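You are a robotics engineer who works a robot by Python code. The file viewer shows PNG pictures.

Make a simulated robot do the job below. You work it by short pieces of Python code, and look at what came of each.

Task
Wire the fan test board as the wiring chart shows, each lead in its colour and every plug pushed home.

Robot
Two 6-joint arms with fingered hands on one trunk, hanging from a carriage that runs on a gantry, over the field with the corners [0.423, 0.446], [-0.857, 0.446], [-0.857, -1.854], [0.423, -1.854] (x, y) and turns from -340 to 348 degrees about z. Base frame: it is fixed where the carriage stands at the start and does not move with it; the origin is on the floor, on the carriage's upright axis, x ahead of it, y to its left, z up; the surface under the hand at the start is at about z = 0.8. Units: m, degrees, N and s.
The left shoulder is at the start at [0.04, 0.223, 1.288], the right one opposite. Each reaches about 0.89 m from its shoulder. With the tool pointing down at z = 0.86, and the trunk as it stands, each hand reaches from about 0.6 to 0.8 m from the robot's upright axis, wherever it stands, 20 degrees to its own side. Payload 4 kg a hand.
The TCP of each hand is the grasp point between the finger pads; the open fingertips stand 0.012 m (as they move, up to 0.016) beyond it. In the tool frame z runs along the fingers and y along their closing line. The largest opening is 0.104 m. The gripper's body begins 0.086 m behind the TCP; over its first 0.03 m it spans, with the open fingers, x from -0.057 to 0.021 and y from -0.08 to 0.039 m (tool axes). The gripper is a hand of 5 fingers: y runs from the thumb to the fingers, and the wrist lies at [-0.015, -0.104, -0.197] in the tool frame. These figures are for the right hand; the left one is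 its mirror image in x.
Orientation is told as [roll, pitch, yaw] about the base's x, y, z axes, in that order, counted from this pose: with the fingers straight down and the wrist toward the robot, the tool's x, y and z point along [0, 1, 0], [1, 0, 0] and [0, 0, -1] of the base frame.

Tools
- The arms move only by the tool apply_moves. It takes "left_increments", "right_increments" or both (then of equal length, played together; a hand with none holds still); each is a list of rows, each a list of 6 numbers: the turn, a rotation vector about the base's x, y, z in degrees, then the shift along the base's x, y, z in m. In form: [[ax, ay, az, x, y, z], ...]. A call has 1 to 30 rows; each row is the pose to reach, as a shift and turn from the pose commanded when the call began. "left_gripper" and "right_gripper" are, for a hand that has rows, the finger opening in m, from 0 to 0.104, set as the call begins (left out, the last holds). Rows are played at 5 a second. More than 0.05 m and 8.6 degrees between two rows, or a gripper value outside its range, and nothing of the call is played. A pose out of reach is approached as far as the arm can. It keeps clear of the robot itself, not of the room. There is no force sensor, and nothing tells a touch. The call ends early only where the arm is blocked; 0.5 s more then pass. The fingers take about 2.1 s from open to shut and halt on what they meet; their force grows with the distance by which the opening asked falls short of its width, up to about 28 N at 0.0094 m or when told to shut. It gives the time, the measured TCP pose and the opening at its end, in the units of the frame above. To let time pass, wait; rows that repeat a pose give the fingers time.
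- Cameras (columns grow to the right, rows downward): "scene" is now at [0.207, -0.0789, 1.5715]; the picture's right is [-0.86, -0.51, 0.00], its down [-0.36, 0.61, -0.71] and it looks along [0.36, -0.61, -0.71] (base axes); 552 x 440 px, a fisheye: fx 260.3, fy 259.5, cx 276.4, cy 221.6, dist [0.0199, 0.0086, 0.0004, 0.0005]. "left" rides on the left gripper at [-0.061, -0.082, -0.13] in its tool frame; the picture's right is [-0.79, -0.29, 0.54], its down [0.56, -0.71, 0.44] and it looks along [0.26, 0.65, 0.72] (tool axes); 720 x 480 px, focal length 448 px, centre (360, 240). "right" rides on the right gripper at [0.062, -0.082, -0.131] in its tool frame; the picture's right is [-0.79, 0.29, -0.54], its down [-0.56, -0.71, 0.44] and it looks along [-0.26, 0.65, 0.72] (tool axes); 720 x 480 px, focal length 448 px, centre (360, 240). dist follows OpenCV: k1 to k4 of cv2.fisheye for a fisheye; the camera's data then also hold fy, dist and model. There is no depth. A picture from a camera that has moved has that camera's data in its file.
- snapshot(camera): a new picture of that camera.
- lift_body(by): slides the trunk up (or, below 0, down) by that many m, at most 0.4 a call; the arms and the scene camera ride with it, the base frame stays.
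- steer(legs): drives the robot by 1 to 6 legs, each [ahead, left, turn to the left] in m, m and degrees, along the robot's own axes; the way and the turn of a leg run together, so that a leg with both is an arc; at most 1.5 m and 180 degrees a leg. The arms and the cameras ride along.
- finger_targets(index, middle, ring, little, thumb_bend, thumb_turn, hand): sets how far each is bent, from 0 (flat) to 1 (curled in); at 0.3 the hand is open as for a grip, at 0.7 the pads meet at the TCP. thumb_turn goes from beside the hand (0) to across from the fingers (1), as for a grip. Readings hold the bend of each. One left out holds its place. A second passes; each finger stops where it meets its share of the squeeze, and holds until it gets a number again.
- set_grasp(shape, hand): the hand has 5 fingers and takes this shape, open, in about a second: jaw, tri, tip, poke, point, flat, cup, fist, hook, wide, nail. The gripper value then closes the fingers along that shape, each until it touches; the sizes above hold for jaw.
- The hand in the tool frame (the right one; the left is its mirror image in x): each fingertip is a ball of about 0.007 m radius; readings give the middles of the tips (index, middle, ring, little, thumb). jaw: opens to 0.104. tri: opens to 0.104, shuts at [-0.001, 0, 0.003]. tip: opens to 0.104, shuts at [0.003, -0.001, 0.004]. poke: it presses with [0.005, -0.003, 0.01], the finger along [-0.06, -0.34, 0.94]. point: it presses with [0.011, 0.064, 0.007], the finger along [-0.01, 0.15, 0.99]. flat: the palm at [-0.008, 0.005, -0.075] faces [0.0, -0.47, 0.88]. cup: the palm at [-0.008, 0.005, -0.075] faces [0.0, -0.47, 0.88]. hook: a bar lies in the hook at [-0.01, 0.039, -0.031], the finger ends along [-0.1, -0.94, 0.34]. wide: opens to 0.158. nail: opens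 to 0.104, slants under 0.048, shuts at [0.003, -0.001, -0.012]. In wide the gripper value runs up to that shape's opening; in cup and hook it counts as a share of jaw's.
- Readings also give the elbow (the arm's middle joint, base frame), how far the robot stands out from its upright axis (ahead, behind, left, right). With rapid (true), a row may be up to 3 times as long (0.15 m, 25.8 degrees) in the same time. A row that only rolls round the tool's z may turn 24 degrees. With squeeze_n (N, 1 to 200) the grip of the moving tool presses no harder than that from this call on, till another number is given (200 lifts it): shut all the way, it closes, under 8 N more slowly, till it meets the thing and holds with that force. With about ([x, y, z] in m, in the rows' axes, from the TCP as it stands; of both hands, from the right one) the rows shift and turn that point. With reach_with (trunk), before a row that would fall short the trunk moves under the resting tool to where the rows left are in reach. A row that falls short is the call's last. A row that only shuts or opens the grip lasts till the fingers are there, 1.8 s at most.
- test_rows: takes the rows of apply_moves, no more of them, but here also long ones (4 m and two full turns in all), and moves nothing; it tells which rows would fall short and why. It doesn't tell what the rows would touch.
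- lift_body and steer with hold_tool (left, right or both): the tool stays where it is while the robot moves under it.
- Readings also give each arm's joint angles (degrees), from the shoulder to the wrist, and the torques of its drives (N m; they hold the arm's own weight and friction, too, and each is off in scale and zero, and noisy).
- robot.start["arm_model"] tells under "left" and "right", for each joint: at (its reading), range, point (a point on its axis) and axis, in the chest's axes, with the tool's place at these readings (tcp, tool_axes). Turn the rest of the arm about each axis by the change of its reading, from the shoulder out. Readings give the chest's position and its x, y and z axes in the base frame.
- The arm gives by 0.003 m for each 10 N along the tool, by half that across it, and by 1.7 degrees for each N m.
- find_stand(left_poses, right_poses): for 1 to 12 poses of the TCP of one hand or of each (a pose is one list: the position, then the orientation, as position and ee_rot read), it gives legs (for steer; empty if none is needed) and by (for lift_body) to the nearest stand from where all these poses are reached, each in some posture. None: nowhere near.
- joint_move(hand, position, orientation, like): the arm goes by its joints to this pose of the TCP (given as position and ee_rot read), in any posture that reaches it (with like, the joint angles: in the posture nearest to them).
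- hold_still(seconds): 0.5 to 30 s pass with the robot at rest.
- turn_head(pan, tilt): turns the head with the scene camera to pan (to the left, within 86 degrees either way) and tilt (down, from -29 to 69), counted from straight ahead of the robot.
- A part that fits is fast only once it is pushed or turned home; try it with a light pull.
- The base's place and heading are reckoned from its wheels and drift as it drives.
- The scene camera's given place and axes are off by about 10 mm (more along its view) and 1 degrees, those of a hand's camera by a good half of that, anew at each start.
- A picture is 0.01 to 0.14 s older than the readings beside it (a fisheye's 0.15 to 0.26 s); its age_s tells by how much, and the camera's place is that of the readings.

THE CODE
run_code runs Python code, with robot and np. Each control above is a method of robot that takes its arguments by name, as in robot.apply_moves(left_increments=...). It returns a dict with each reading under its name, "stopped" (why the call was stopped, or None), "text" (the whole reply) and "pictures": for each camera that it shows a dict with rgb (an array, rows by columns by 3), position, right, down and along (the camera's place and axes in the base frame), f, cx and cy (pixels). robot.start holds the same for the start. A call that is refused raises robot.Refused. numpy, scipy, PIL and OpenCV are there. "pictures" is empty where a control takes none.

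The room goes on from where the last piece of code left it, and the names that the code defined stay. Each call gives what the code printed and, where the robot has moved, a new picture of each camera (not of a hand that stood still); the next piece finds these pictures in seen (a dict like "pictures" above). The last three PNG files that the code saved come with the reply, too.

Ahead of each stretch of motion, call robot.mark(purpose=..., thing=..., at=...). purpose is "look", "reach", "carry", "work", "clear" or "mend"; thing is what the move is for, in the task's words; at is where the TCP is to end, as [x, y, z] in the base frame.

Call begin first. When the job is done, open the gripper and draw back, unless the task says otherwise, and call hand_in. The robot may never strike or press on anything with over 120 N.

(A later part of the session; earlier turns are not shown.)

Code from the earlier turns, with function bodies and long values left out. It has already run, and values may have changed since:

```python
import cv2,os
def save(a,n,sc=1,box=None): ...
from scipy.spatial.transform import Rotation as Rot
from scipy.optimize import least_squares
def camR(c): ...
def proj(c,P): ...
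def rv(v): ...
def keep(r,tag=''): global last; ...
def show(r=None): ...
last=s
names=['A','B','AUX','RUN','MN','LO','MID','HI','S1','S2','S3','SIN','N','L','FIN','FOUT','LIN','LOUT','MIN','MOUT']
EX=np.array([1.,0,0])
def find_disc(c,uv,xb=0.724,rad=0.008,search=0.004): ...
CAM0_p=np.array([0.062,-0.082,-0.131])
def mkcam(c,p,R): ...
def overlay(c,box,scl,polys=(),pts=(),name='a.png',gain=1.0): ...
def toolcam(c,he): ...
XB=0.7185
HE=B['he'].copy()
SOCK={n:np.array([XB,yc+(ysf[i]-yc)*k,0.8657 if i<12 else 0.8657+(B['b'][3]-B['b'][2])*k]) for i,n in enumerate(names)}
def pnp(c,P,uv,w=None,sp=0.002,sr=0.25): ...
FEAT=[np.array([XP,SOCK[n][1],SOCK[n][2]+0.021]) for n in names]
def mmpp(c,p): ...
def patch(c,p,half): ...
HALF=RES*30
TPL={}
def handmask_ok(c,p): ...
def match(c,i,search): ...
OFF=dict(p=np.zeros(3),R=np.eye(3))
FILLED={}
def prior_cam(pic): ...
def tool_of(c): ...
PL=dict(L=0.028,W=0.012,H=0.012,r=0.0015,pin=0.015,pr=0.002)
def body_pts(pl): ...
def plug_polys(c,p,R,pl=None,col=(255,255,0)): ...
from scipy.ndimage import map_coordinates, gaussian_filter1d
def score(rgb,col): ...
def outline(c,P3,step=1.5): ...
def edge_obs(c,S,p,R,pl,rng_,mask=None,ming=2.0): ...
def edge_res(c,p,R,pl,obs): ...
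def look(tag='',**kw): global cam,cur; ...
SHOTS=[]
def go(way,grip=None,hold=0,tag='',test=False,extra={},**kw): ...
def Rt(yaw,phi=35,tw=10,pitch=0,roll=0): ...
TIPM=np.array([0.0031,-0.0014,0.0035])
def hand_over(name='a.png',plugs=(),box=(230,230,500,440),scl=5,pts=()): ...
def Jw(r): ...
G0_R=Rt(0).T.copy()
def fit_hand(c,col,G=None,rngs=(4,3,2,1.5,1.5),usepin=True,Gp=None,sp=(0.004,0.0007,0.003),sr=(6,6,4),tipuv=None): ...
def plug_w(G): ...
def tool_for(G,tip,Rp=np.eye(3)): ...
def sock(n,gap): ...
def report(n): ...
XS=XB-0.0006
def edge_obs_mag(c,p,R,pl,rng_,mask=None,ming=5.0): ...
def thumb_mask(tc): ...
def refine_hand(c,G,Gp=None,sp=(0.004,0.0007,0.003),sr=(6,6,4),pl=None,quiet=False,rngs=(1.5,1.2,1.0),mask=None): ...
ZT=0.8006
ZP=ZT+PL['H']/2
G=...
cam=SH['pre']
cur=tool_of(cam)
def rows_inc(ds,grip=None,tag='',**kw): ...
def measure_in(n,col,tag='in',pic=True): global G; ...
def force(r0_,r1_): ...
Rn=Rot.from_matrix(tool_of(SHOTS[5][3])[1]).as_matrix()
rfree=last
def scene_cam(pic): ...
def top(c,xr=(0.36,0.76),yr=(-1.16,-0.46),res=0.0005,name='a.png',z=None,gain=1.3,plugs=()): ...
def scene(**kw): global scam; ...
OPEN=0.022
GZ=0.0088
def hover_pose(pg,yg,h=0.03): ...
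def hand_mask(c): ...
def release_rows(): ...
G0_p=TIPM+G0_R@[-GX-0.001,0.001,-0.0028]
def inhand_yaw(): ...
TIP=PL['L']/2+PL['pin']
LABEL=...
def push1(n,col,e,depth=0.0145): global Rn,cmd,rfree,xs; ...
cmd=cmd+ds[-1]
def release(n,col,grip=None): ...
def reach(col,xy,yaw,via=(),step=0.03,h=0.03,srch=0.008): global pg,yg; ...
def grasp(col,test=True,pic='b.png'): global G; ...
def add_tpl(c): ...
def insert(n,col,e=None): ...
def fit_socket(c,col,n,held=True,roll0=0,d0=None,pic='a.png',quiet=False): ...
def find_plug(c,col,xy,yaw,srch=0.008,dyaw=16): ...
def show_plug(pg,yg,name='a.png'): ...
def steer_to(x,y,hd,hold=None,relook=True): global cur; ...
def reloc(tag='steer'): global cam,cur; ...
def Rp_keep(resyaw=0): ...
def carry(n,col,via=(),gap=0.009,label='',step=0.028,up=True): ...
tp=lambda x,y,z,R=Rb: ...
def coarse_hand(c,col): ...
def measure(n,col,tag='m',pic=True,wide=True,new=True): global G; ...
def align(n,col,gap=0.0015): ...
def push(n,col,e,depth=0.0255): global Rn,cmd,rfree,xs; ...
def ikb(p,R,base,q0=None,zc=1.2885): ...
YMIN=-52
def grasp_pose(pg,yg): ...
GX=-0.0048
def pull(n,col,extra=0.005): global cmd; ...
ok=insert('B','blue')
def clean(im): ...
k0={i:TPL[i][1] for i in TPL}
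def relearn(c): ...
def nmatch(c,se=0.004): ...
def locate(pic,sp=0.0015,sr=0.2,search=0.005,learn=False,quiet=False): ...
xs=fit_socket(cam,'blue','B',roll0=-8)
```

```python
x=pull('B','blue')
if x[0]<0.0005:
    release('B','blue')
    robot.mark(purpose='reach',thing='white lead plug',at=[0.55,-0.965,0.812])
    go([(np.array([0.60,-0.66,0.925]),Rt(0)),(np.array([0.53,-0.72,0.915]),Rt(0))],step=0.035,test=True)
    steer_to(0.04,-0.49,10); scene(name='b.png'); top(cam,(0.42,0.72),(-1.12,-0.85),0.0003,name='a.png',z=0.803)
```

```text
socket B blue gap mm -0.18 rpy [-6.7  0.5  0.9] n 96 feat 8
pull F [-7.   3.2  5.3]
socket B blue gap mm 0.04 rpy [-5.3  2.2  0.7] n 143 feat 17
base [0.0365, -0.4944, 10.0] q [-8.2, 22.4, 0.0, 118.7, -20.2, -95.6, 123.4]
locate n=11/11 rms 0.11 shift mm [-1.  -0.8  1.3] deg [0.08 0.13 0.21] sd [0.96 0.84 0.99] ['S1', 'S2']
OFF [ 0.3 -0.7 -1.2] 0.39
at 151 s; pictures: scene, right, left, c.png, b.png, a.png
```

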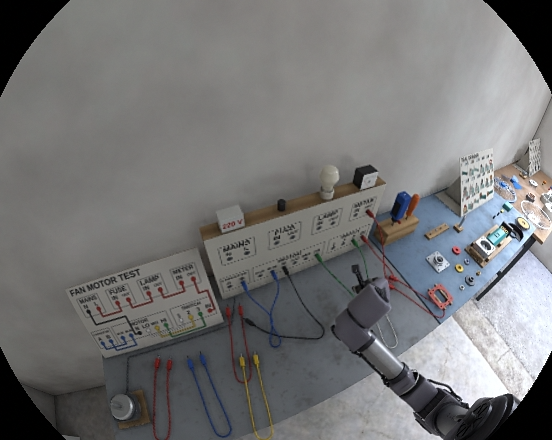

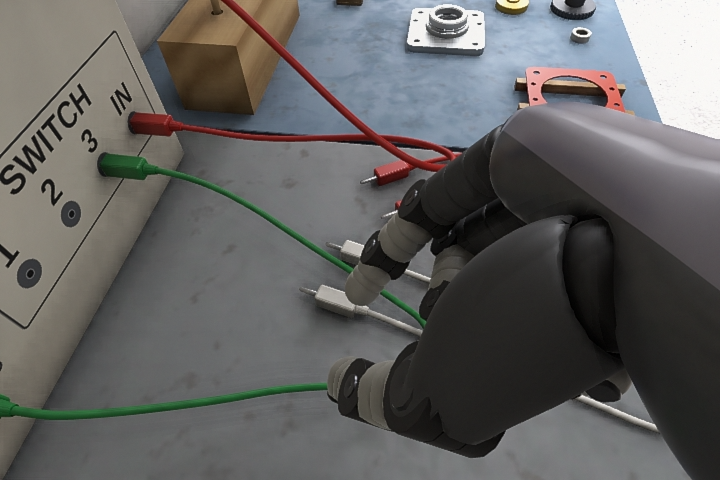

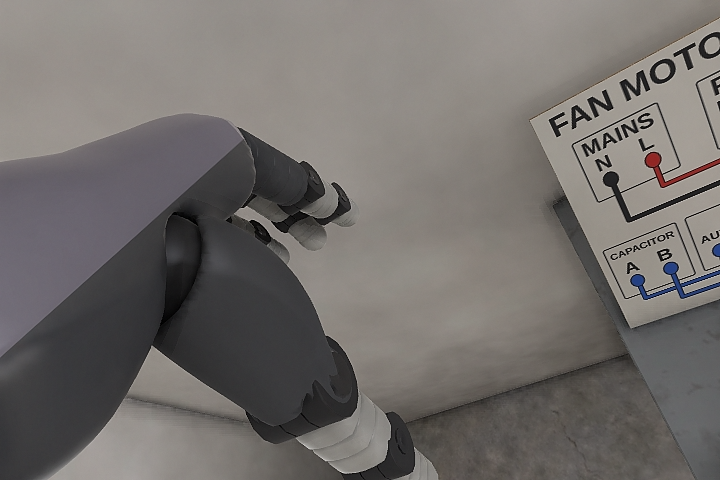

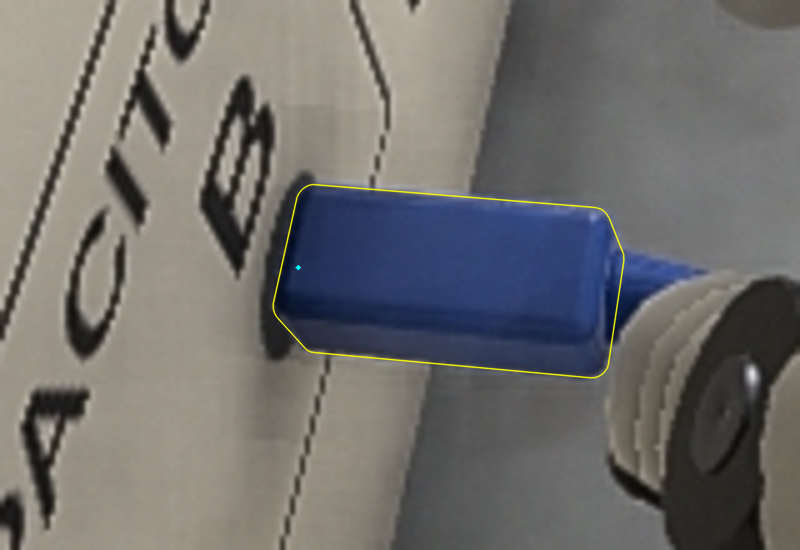

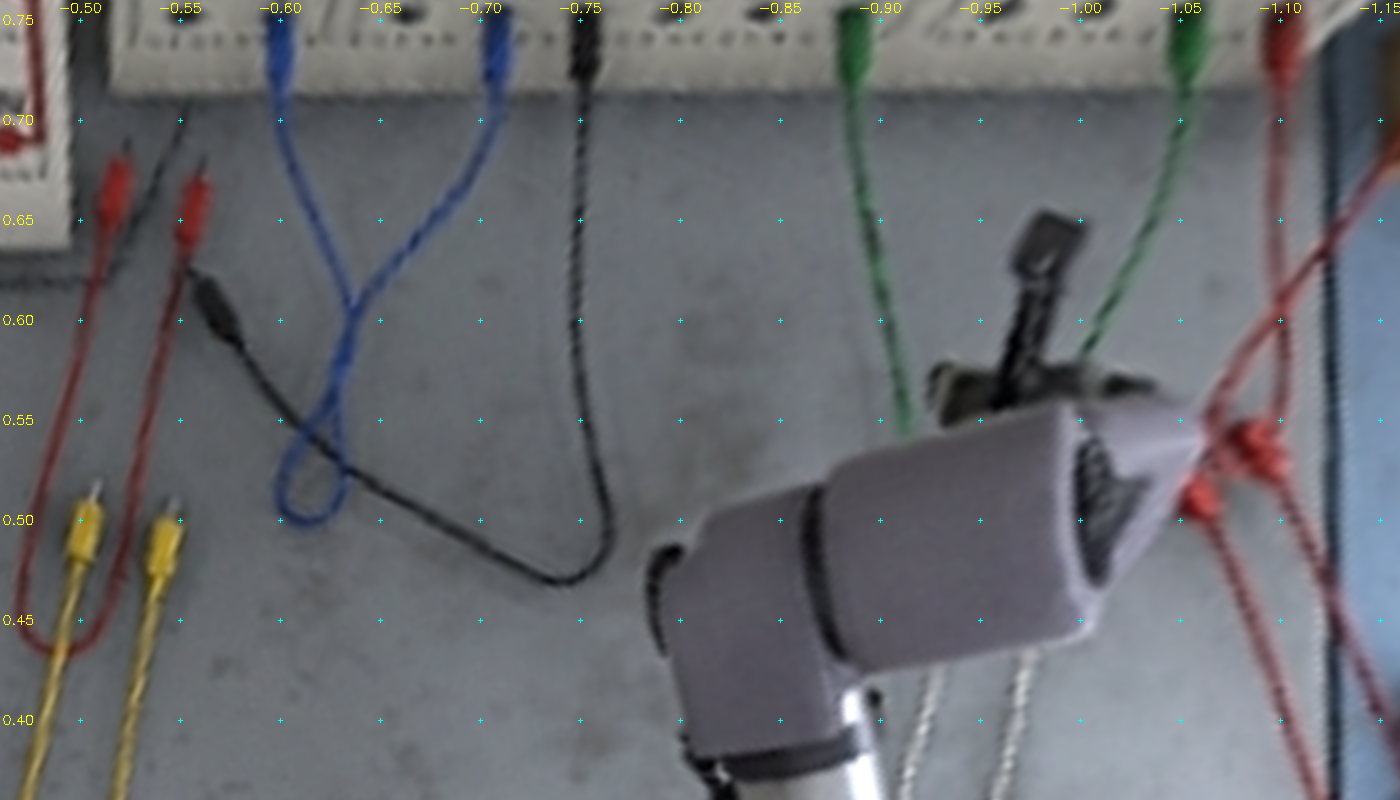

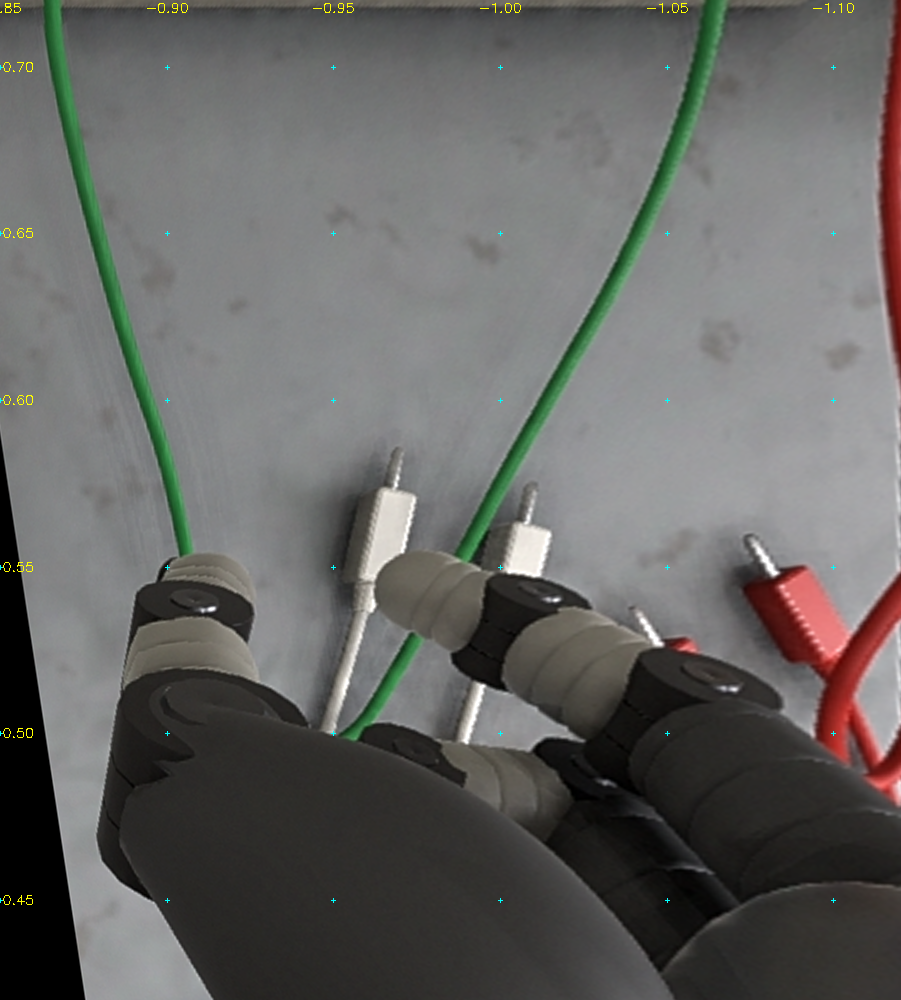

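```python
pg,yg=find_plug(cam,'white',[0.559,-0.963],-9); show_plug(pg,yg,'b.png')
Rb=Rt(yg+2); tp=lambda x,y,z:(np.array([x,y,z])-Rb@TIPM,Rb)
def grasp_pose(pg,yg):
    Rp=rv([0,0,yg]); gp=np.array(pg)+Rp@[GX,0,0]; gp[2]=ZT+GZ; R=Rt(max(yg+2.5,YMIN)); return gp-R@TIPM,R
robot.mark(purpose='reach',thing='white lead plug',at=grasp_pose(pg,yg)[0].tolist())
go([tp(0.575,-0.935,0.86),tp(0.588,-0.945,0.824),tp(0.582,-0.966,0.821),tp(0.568,-0.966,0.822)],step=0.018,test=True,grip=OPEN); show()
look('hover'); pg,yg=find_plug(cam,'white',pg,yg,0.003,4); show_plug(pg,yg)
```

```text
plug white [  0.5566  -0.9664 -13.1944] n 57 med 0.25
t 154.6 pos [0.5647, -0.9636, 0.8228] rot [34.6, 5.7, -109.9] w 0.0233 q [-1.7, 24.0, 0.0, 91.2, -20.0, -82.7, 136.9] base [0.0417, -0.4954, 10.1] chest [0.0392, -0.4916, 1.2887]
locate: no features
plug white [ 0.5577 -0.9677 -5.1927] n 39 med 0.19
at 155 s; pictures: scene, right, b.png, a.png
```

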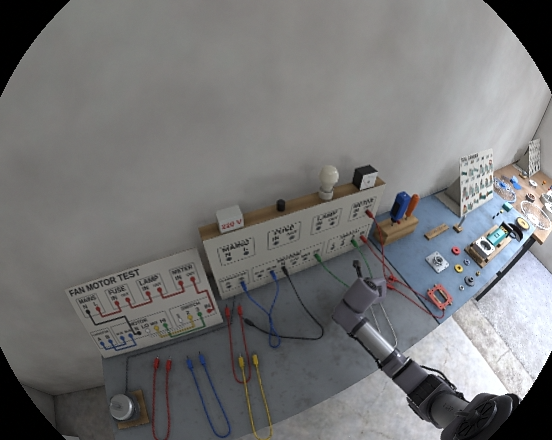

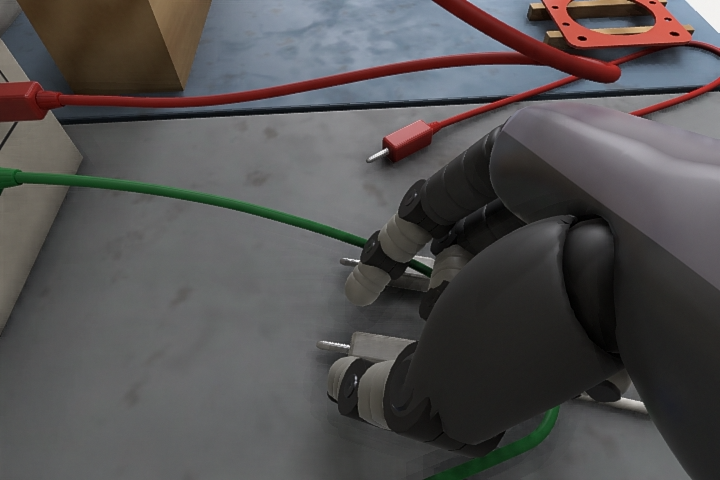

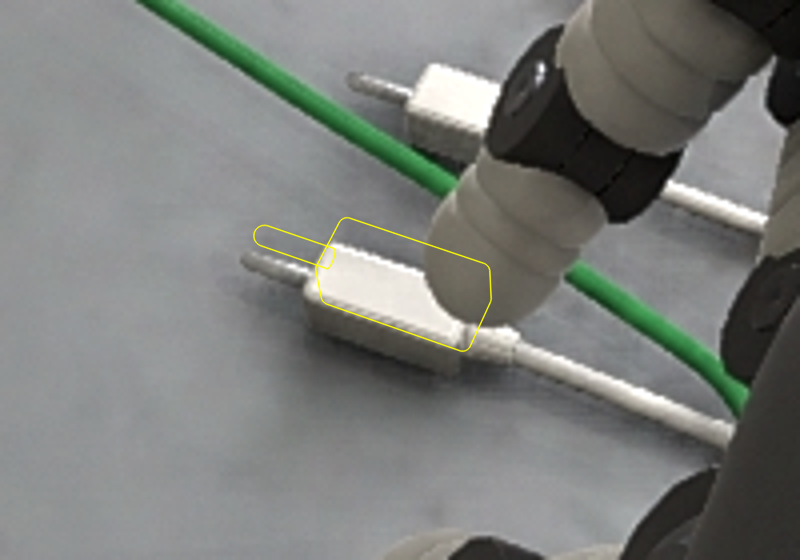

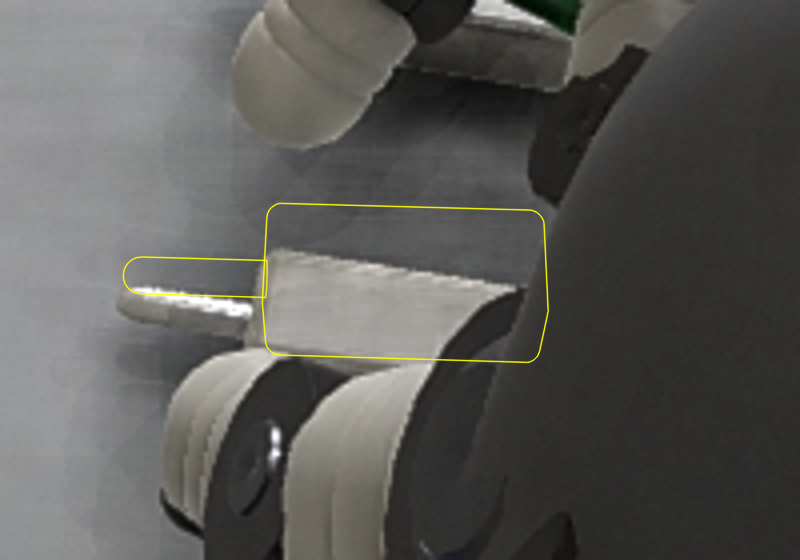

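```python
def model_edges(c,p,R,pin=True):
    P3=body_pts(PL)@R.T+p; ob=outline(c,P3,2.0); Q=[P3[a]*(1-t)+P3[b]*t for a,b,t,_ in ob]; nn=[o[3] for o in ob]
    a,b=proj(c,[p,p+R[:,0]*0.01]); t=(b-a)/np.linalg.norm(b-a); n=np.array([-t[1],t[0]])
    v=R.T@(c['position']-p); sy=np.sign(v[1])
    for x in np.linspace(-0.011,0.011,12): Q.append(p+R@[x,sy*(PL['W']/2-0.0005),PL['H']/2-0.0005]); nn.append(n)
    if pin:
        s_=np.cross(R[:,0],c['position']-p); s_/=np.linalg.norm(s_)
        for x in np.linspace(PL['L']/2+0.002,TIP-0.003,9):
            for sg in (-1,1): Q.append(p+R[:,0]*x+sg*s_*PL['pr']); nn.append(n)
        for _ in range(3): Q.append(p+R[:,0]*TIP); nn.append(t)
    return np.array(Q),np.array(nn)
def edge_score(c,Q,nn,D,mask):
    A_=cv2.GaussianBlur(c['rgb'].astype(np.float32),(0,0),0.7); A_=np.dstack([A_.mean(2),2.5*(A_[...,0]-A_[...,2])])
    u=proj(c,(D[:,None]+Q[None]).reshape(-1,3)).reshape(len(D),-1,2)
    m=lambda u,S:map_coordinates(S,[u[...,1],u[...,0]],order=1,mode='nearest')
    d=np.sqrt(sum((m(u-1.3*nn,A_[...,i])-m(u+1.3*nn,A_[...,i]))**2 for i in range(2))); w=1-m(u,mask.astype(np.float32))
    return (np.sqrt(np.clip(d,0,50))*w).sum(1)/(w.sum(1)+8)
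_find_plug=find_plug
def find_plug(c,col,xy,yaw,srch=0.008,dyaw=16):
    if col!='white': return _find_plug(c,col,xy,yaw,srch,dyaw)
    mask=hand_mask(c); best=None; g=np.arange(-srch,srch+1e-6,0.0005); D=np.array([[a,b,0] for a in g for b in g])
    for yw in yaw+np.arange(-dyaw,dyaw+1,2):
        p=np.array([xy[0],xy[1],ZP]); v=edge_score(c,*model_edges(c,p,rv([0,0,yw])),D,mask); j=v.argmax()
        if best is None or v[j]>best[0]: best=(v[j],p+D[j],yw)
    x=np.r_[best[1][:2],best[2]]; x00=x.copy(); un=lambda x:(np.array([x[0],x[1],ZP]),rv([0,0,x[2]]))
    for rg_ in (1.5,1.2):
        o=edge_obs_mag(c,*un(x),PL,rg_,mask)
        if len(o)>8: x=least_squares(lambda x:np.r_[edge_res(c,*un(x),PL,o),(x-x00)/[0.001,0.001,2]],x,x_scale=[1e-3,1e-3,1],loss='cauchy',f_scale=0.4).x
    print('plug',col,np.round(x,4),'n',len(o),'score %.1f'%best[0]); return un(x)[0],x[2]
pg,yg=find_plug(cam,'white',[0.559,-0.963],-11,0.006,8); show_plug(pg,yg)
```

```text
plug white [  0.5594  -0.9613 -13.1718] n 56 score 5.2
at 155 s; pictures: a.png
```

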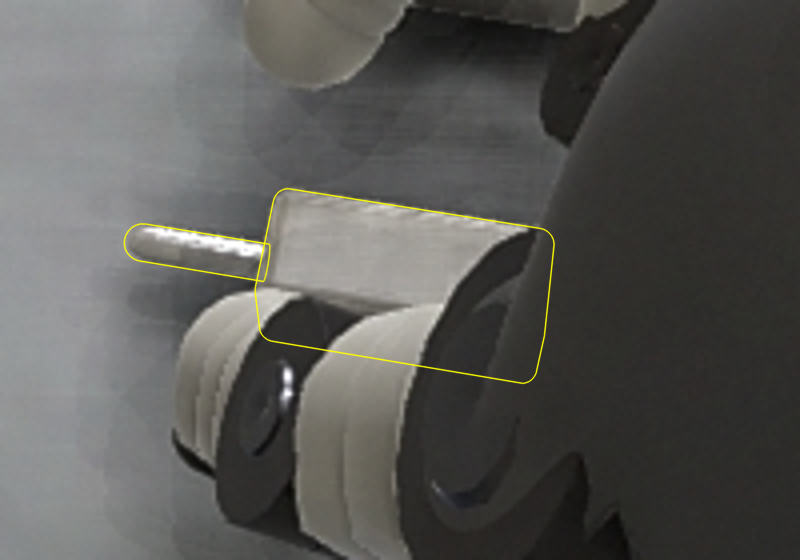

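```python
_coarse_hand=coarse_hand
def coarse_hand(c,col):
    if col!='white': return _coarse_hand(c,col)
    tc=toolcam(c,HE); mask=thumb_mask(tc); best=None; g0=np.array([-0.005,0,0.002])
    D=np.array([[a,b,0] for a in np.arange(-0.005,0.0061,0.0004) for b in np.arange(-0.003,0.0031,0.0004)])@G0_R.T
    for yw in np.arange(-8,20,1.0):
        Rr=Rot.from_euler('xyz',[-4-0.45*yw,0,yw],degrees=True).as_matrix(); R=G0_R@Rr; p=G0_p+G0_R@(g0-Rr@g0+[0,0,0.0007])
        v=edge_score(tc,*model_edges(tc,p,R),D,mask); j=v.argmax()
        if best is None or v[j]>best[0]: best=(v[j],p+D[j],R)
    return best[1],best[2]
def measure(n,col,tag='m',pic=True,wide=True,new=True):
    global G
    if new: look(tag)
    G1=coarse_hand(cam,col) if wide else G
    if col!='white': G1=fit_hand(cam,col,G1,rngs=(2.5,2,1.5),sr=(8,4,10))
    G=refine_hand(cam,G1,sr=(8,4,10),rngs=(1.5,1.2,1.0) if col!='white' else (2,1.5,1.2,1.0)); e=report(n); print('camera to board %.1f mm'%((XB-cam['position'][0])*1e3))
    if pic: hand_over(plugs=[plug_w(G)],box=(220,280,420,390),scl=5,pts=[(proj(cam,sock(n,0)),(0,255,255))])
    return e
def fit_socket(c,col,n,held=True,roll0=0,d0=None,pic='a.png',quiet=False):
    mask=thumb_mask(toolcam(c,HE)) if held else hand_mask(c); S=score(c['rgb'],col); edge=col in('white','black')
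    def un(x): R=Rot.from_euler('xyz',x[1:],degrees=True).as_matrix(); return sock(n,0)-R[:,0]*(x[0]+PL['L']/2),R
    best=None
    for g in np.arange(-0.0005,0.0145,0.0005 if edge else 0.001):
        for yw in np.arange(-6,7,1.5 if edge else 3):
            x=np.array([g,roll0,-1,yw]); p,R=un(x)
            if edge:
                Q,nn=model_edges(c,p,R,pin=False); k=(Q-p)@R[:,0]<PL['L']/2-0.002 if col=='black' else np.ones(len(Q),bool)
                v=edge_score(c,Q[k],nn[k],np.zeros((1,3)),mask)[0]
            else:
                P3=body_pts(PL)@R.T+p; ob=outline(c,P3); u=proj(c,np.array([P3[a]*(1-t)+P3[b]*t for a,b,t,_ in ob])); nn=np.array([o[3] for o in ob])
                d=map_coordinates(S,(u-2*nn)[:,::-1].T,order=1,mode='nearest')-map_coordinates(S,(u+2*nn)[:,::-1].T,order=1,mode='nearest'); v=np.sqrt(np.clip(d,0,None)).mean()
            if best is None or v>best[0]: best=(v,x)
    x=best[1]; x00=x.copy()
    for k,rg_ in enumerate((3,2,1.5,1.2)):
        if edge and k<2: continue
        p,R=un(x); o=edge_obs(c,S,p,R,PL,rg_,mask) if k<2 else edge_obs_mag(c,p,R,PL,rg_,mask)
        if col=='black': Pm=body_pts(PL); o=[q for q in o if (Pm[q[0]]*(1-q[2])+Pm[q[1]]*q[2])[0]<PL['L']/2-0.002]
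        if len(o)<8: print('few edges'); continue
        def g(x):
            r=edge_res(c,*un(x),PL,o)/0.45; r=np.sign(r)*np.sqrt(np.log1p(r**2)); return np.r_[r,(x[0]-x00[0])/0.002,(x[1]-roll0)/5,x[2]/3,x[3]/6]
        x=least_squares(g,x,x_scale=[1e-3,1,1,1]).x
    if not quiet: print('socket',n,col,'gap mm %.2f'%(x[0]*1e3),'rpy',np.round(x[1:],1),'n',len(o),'feat',c['n'])
    if pic:
        u=proj(c,un(x)[0])[0].astype(int); overlay(c,(u[0]-90,u[1]-55,u[0]+70,u[1]+55),5,plug_polys(c,*un(x))[:1],[(proj(c,sock(n,0)),(0,255,255))],name=pic,gain=1.4 if col!='white' else 1.1)
    return x
for sh in SHOTS:
    if sh[0]=='rel' and abs(tool_of(sh[3])[0][1]+0.731)<0.01 and sh[3]['position'][2]>1.02: fit_socket(sh[3],'black','MN',held=True,roll0=-5,pic='c.png')
if grasp('white'):
    e=carry('S1','white',via=[(0.59,-0.94,0.868)],step=0.025)
```

```text
socket MN black gap mm -0.47 rpy [-4.4 -1.9 -0.9] n 106 feat 11
plug white [  0.5585  -0.9615 -13.3632] n 139 score 5.3
down err mm [ 0.2  0.7 -0.3] n 0
w 0.0054 tips z [0.8098 0.8092] [-0.0003, -0.012, 0.0031]
w 0.0057 [-0.0026, -0.013, 0.0023] q [15.6, 19.4, 0.0, 80.8, -22.1, -78.9, 121.7]
locate n=14/14 rms 0.26 shift mm [-0.9 -0.6  1.5] deg [-0.06 -0.04 -0.24] sd [0.22 0.15 0.22] ['S1', 'S2']
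refined mm [-0.6  0.3 -2.9] rpy [-5.1 -4.6 12.5] tip mm [-1.3  6.4 -0.9] sd tip [0.08 0.24 0.58] n 95 7 med 0.42 tipres -0.1
tip - socket mm [-12.86   6.04  -0.51] plug rpy [-5.5 -4.  11.4]
camera to board 58.4 mm
at 160 s; pictures: scene, right, c.png, b.png, a.png
```

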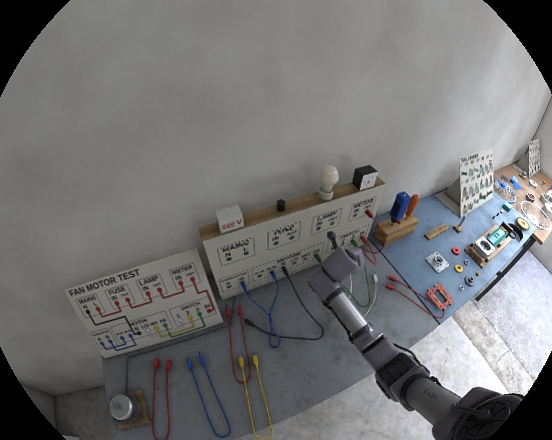

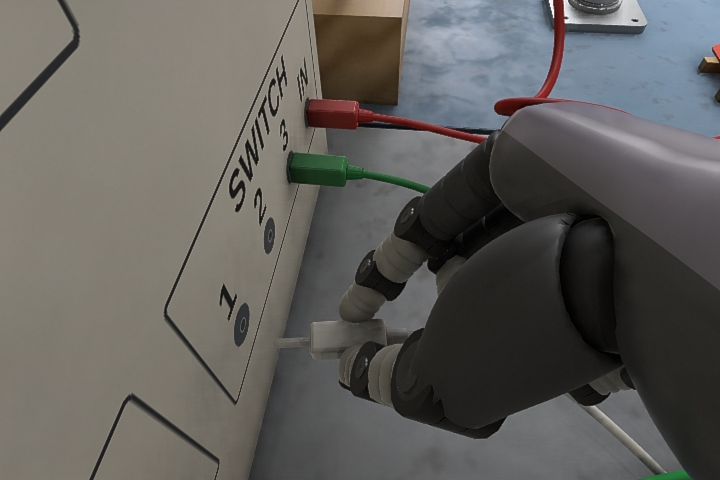

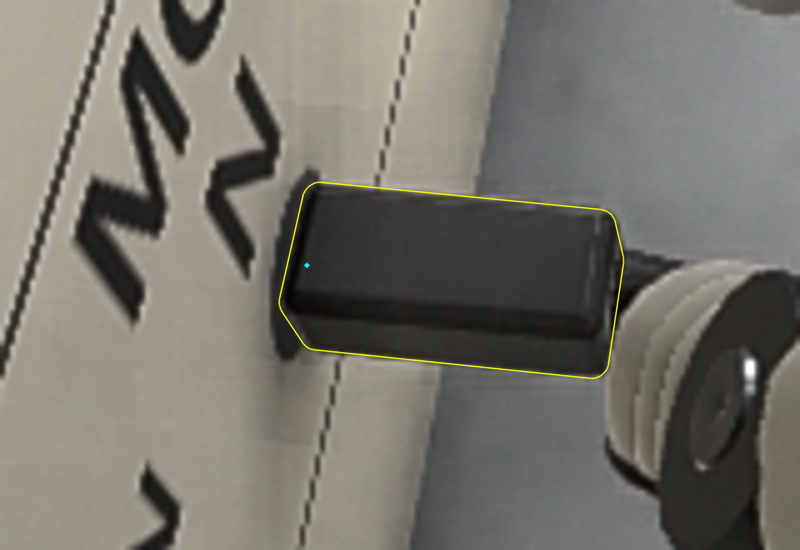

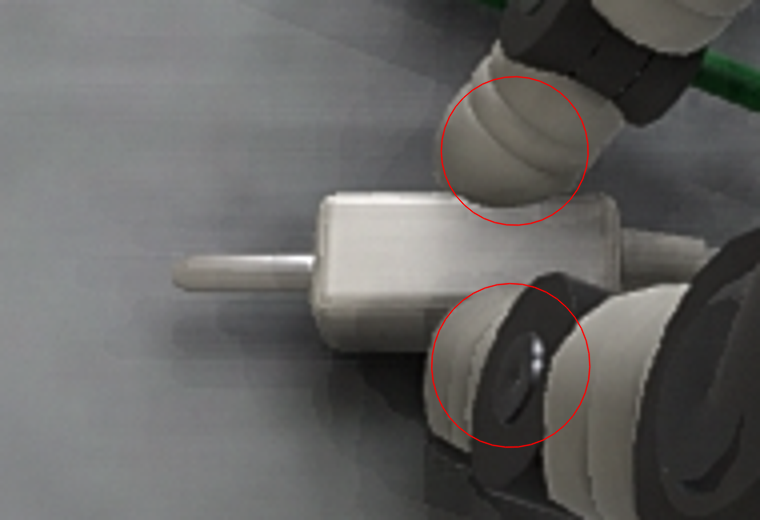

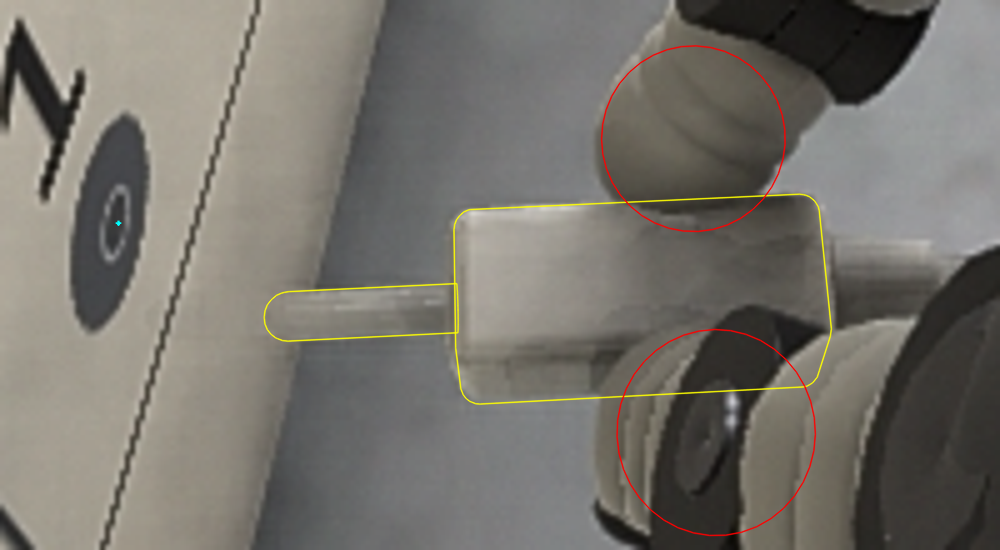

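```python
save(np.clip((cam['rgb'].astype(float)-70)*2.6,0,255).astype(np.uint8),'b.png',9,(270,305,400,375))
GW=(G0_p+G0_R@[0,0.0008,0.0003],G0_R@Rot.from_euler('xyz',[-6,0,0],degrees=True).as_matrix())
def measure(n,col,tag='m',pic=True,wide=True,new=True):
    global G
    if new: look(tag)
    G1=coarse_hand(cam,col) if wide else G
    if col!='white': G=refine_hand(cam,fit_hand(cam,col,G1,rngs=(2.5,2,1.5),sr=(8,4,10)),sr=(8,2.5,10))
    else: G=refine_hand(cam,G1,Gp=GW,sp=(0.004,0.001,0.0003),sr=(4,0.6,10),rngs=(1.5,1.0,1.0))
    e=report(n); print('camera to board %.1f mm'%((XB-cam['position'][0])*1e3))
    if pic: hand_over(plugs=[plug_w(G)],box=(220,280,420,390),scl=5,pts=[(proj(cam,sock(n,0)),(0,255,255))])
    return e
e=measure('S1','white',new=False)
```

```text
refined mm [-0.9  0.8 -0.2] rpy [-1.4  0.2 10.2] tip mm [-1.4  5.8 -0.4] sd tip [0.06 0.12 0.35] n 90 7 med 0.47 tipres 0.3
tip - socket mm [-12.9    6.13  -0.26] plug rpy [-7.3  1.3  8.8]
camera to board 58.4 mm
at 160 s; pictures: b.png, a.png
```

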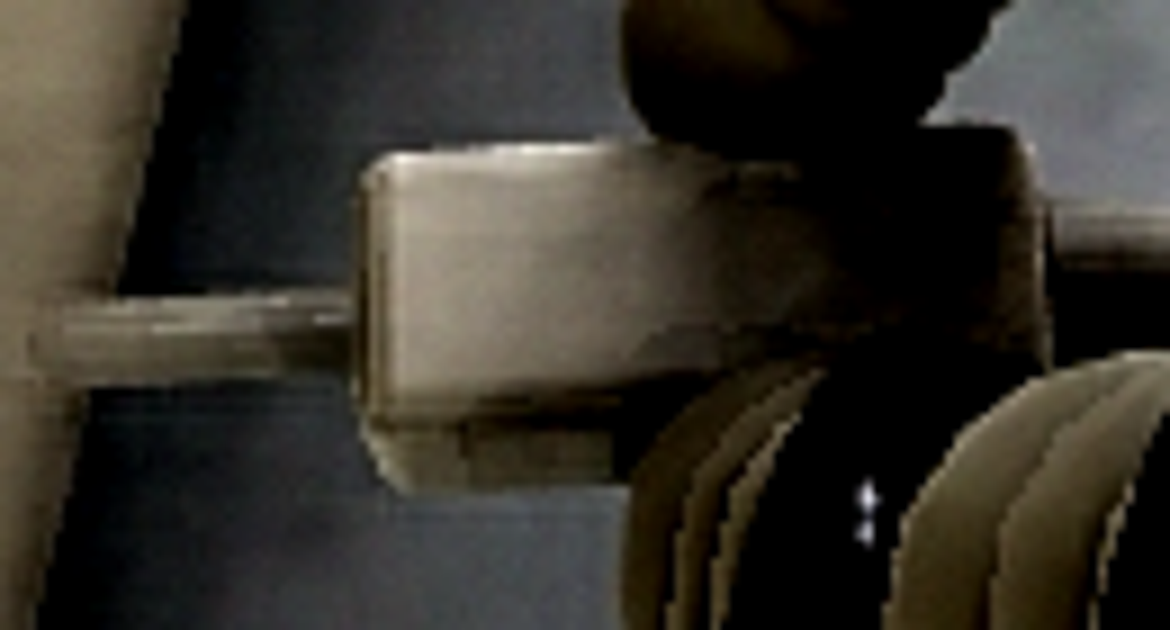

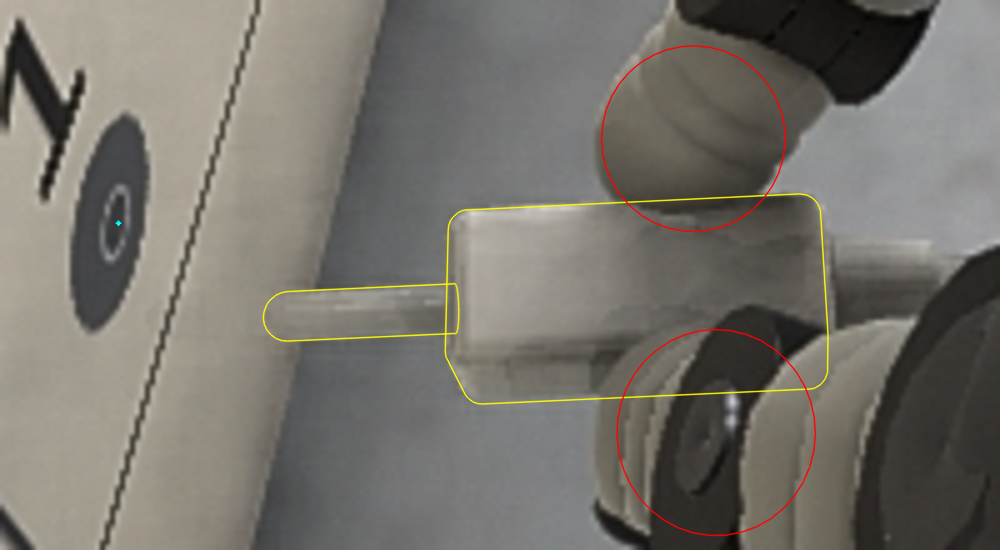

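```python
def align(n,col,gap=0.0015):
    R=plug_w(G)[1]; a=R[:,0]; ang=np.degrees(np.arccos(min(1,a[0]))); Rp=R
    if ang>2.5:
        ax=np.cross(a,EX); ax/=np.linalg.norm(ax)
        for t in np.arange(ang-1.0,-0.01,-0.5):
            Rp=rv(ax*t)@R; pf,Rf=tool_for(G,sock(n,gap),Rp)
            if XB-(pf+Rf@(CAM0_p+HE[:3]))[0]-gap-0.0143-0.006>0.021: break
    pf,Rf=tool_for(G,sock(n,gap),Rp)
    robot.mark(purpose='work',thing='%s plug into its socket %s'%(col,LABEL[n]),at=(pf+[0.016,0,0]).tolist())
    go([(pf,Rf)],step=0.004,rstep=2.5,hold=0)
    return measure(n,col)
ok=insert('S1','white')
if ok: release('S1','white'); scene(name='d.png')
```

```text
locate n=13/13 rms 0.23 shift mm [-1.1 -0.1  0.3] deg [-0.07 -0.02 -0.19] sd [0.21 0.16 0.21] ['S1', 'S2']
refined mm [-1.1  0.9  0.1] rpy [-2.2 -0.5 10.4] tip mm [-1.5  6.   0.3] sd tip [0.06 0.13 0.38] n 83 7 med 0.52 tipres -1.7
tip - socket mm [-1.41 -0.2  -0.15] plug rpy [-8.6 -0.1  3.7]
camera to board 42.7 mm
F [13.4  2.7 -1.1] thumb [-0.0053, -0.0094, 0.0023]
socket S1 white gap mm 3.76 rpy [-14.   -0.1   1.9] n 83 feat 4
camera to board 21.0 mm lag [7.  1.7 0.8]
NOT HOME
at 164 s; pictures: scene, right, a.png
```

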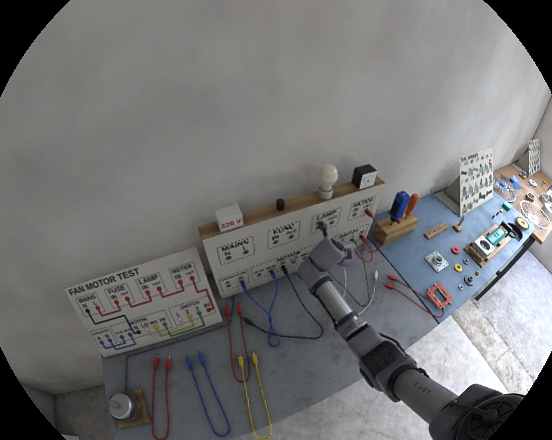

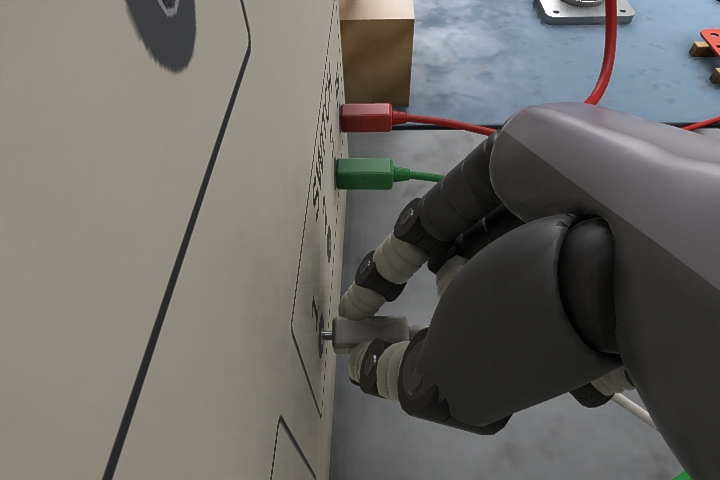

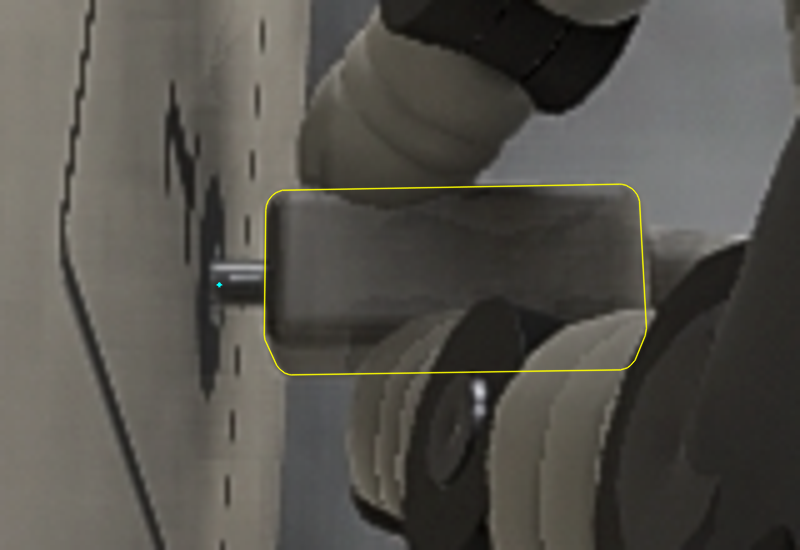

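```python
def push2(n,col):
    global cmd,rfree,xs
    gap=max(xs[0],0); R=Rt(-1); tgt=np.array([XS-gap-PL['L']-0.0095,SOCK[n][1],SOCK[n][2]+0.0008])-R@TIPM
    robot.mark(purpose='work',thing='press the %s plug home in %s'%(col,LABEL[n]),at=(tgt+[gap+0.003,0,0]).tolist())
    d=tgt-cmd; lag=cur[0]-cmd; rot=Rot.from_matrix(R@Rn.T).as_rotvec(degrees=True)@OFF['R']
    ds=[(lag*[0.8,1,0],0),(lag*[1,1,0],0),(lag*[1,1,0]+[-0.003,0,0],0),(lag*0.5+d*0.5,0.5),(d,1),(d,1)]
    keep(robot.apply_moves(right_increments=[np.r_[rot*t,np.array(v)@OFF['R']].tolist() for v,t in ds],right_gripper=0.020))
    look('back',quiet=True); xs=fit_socket(cam,col,n,held=False,roll0=-3,pic='c.png'); rfree=last
    gap=max(xs[0],0)
    if gap>0.009: print('plug fell back'); return False
    e=np.array([XS-gap-PL['L']-0.0085,SOCK[n][1],SOCK[n][2]+0.0008])-cur[1]@TIPM-cur[0]; print('err',np.round(e*1e3,1))
    xe=(XS-PL['L']-0.0060+0.0105)-(cur[0]+cur[1]@TIPM)[0]
    ds=[e]*3+[np.array([x,e[1]+0.0025*t,e[2]+0.001*t]) for x,t in zip(np.linspace(e[0],xe,7)[1:],np.linspace(0,1,7)[1:])]
    cmd=cur[0]+ds[-1]; rows_inc(ds,grip=0.0,squeeze_n=12); print('F',force(rfree,last))
    look('in',quiet=True); xs=fit_socket(cam,col,n,held=False,roll0=-3); print('lag',np.round((cmd-cur[0])*1e3,1))
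    if xs[0]>0.0004: print('NOT HOME'); return False
    d=cur[0]-cmd; d=np.array([d[0]-0.003,d[1]*0.8,0]); robot.mark(purpose='work',thing='light pull on the %s plug in %s'%(col,LABEL[n]),at=(cmd+d).tolist())
    rows_inc([d*0.5,d,d]); cmd=cmd+d; print('pull F',force(rfree,last)); look('pull',quiet=True)
    return fit_socket(cam,col,n,held=False,roll0=xs[1],pic='b.png')[0]<0.0005
ok=push2('S1','white')
```

```text
socket S1 white gap mm 3.75 rpy [-9.6  0.4  0.2] n 154 feat 13
err [-0.4 -0.4  0.2]
F [16.4  4.4 -2.1]
socket S1 white gap mm -0.39 rpy [-10.9  -4.5  -1.1] n 90 feat 13
lag [9.8 3.9 0.6]
pull F [-2.1  1.2 -0.1]
socket S1 white gap mm -0.73 rpy [-18.8  -4.    1.4] n 129 feat 13
at 169 s; pictures: scene, right, c.png, a.png, b.png
```

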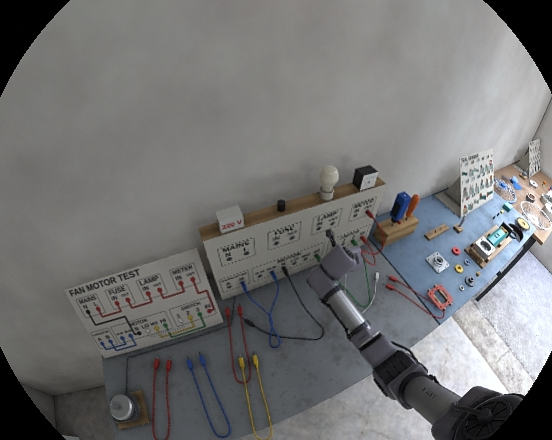

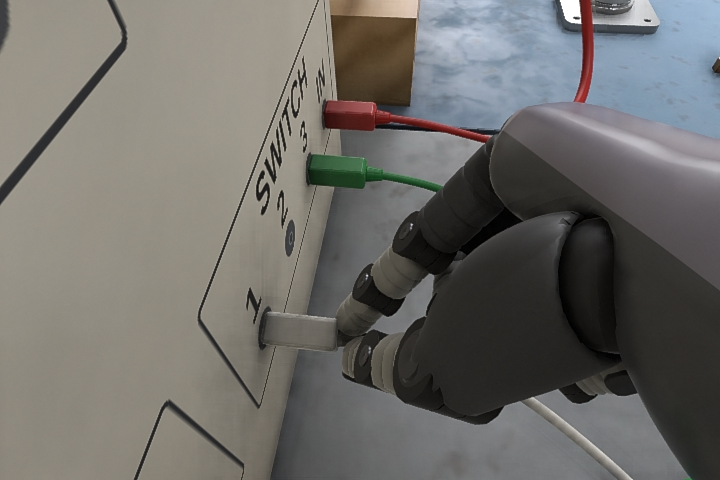

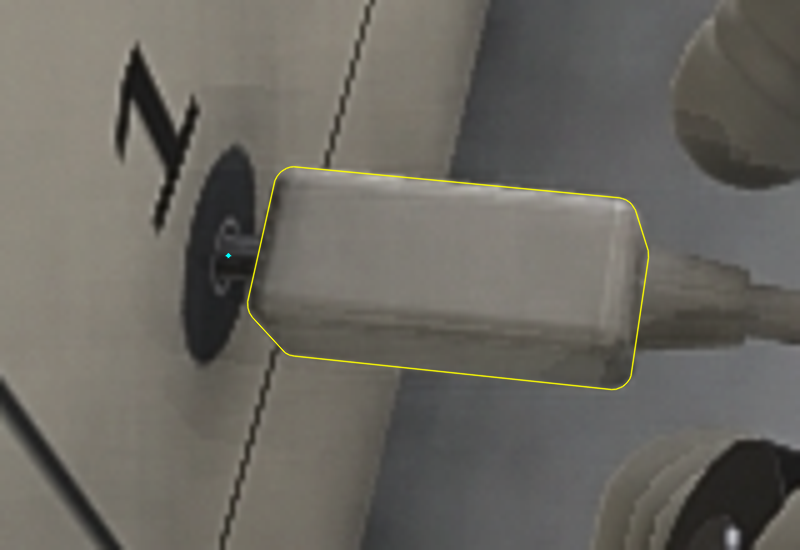

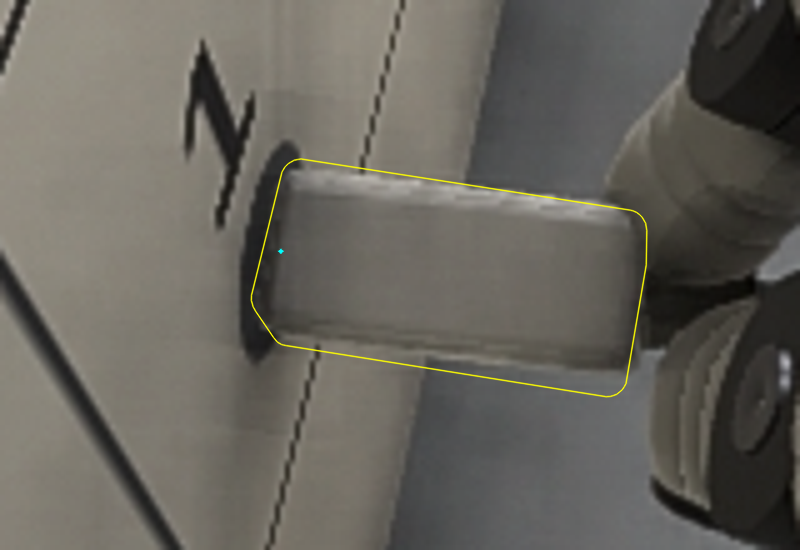

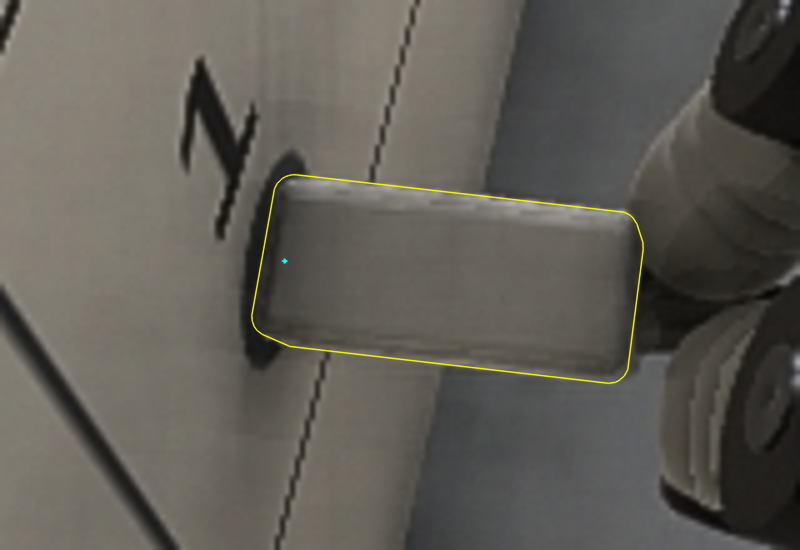

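```python
release('S1','white'); scene(name='b.png'); top(cam,(0.42,0.72),(-1.12,-0.85),0.0003,name='a.png',z=0.803);
```

```text
socket S1 white gap mm 0.85 rpy [-18.6  -0.4   0.1] n 142 feat 15
at 170 s; pictures: scene, right, c.png, b.png, a.png
```

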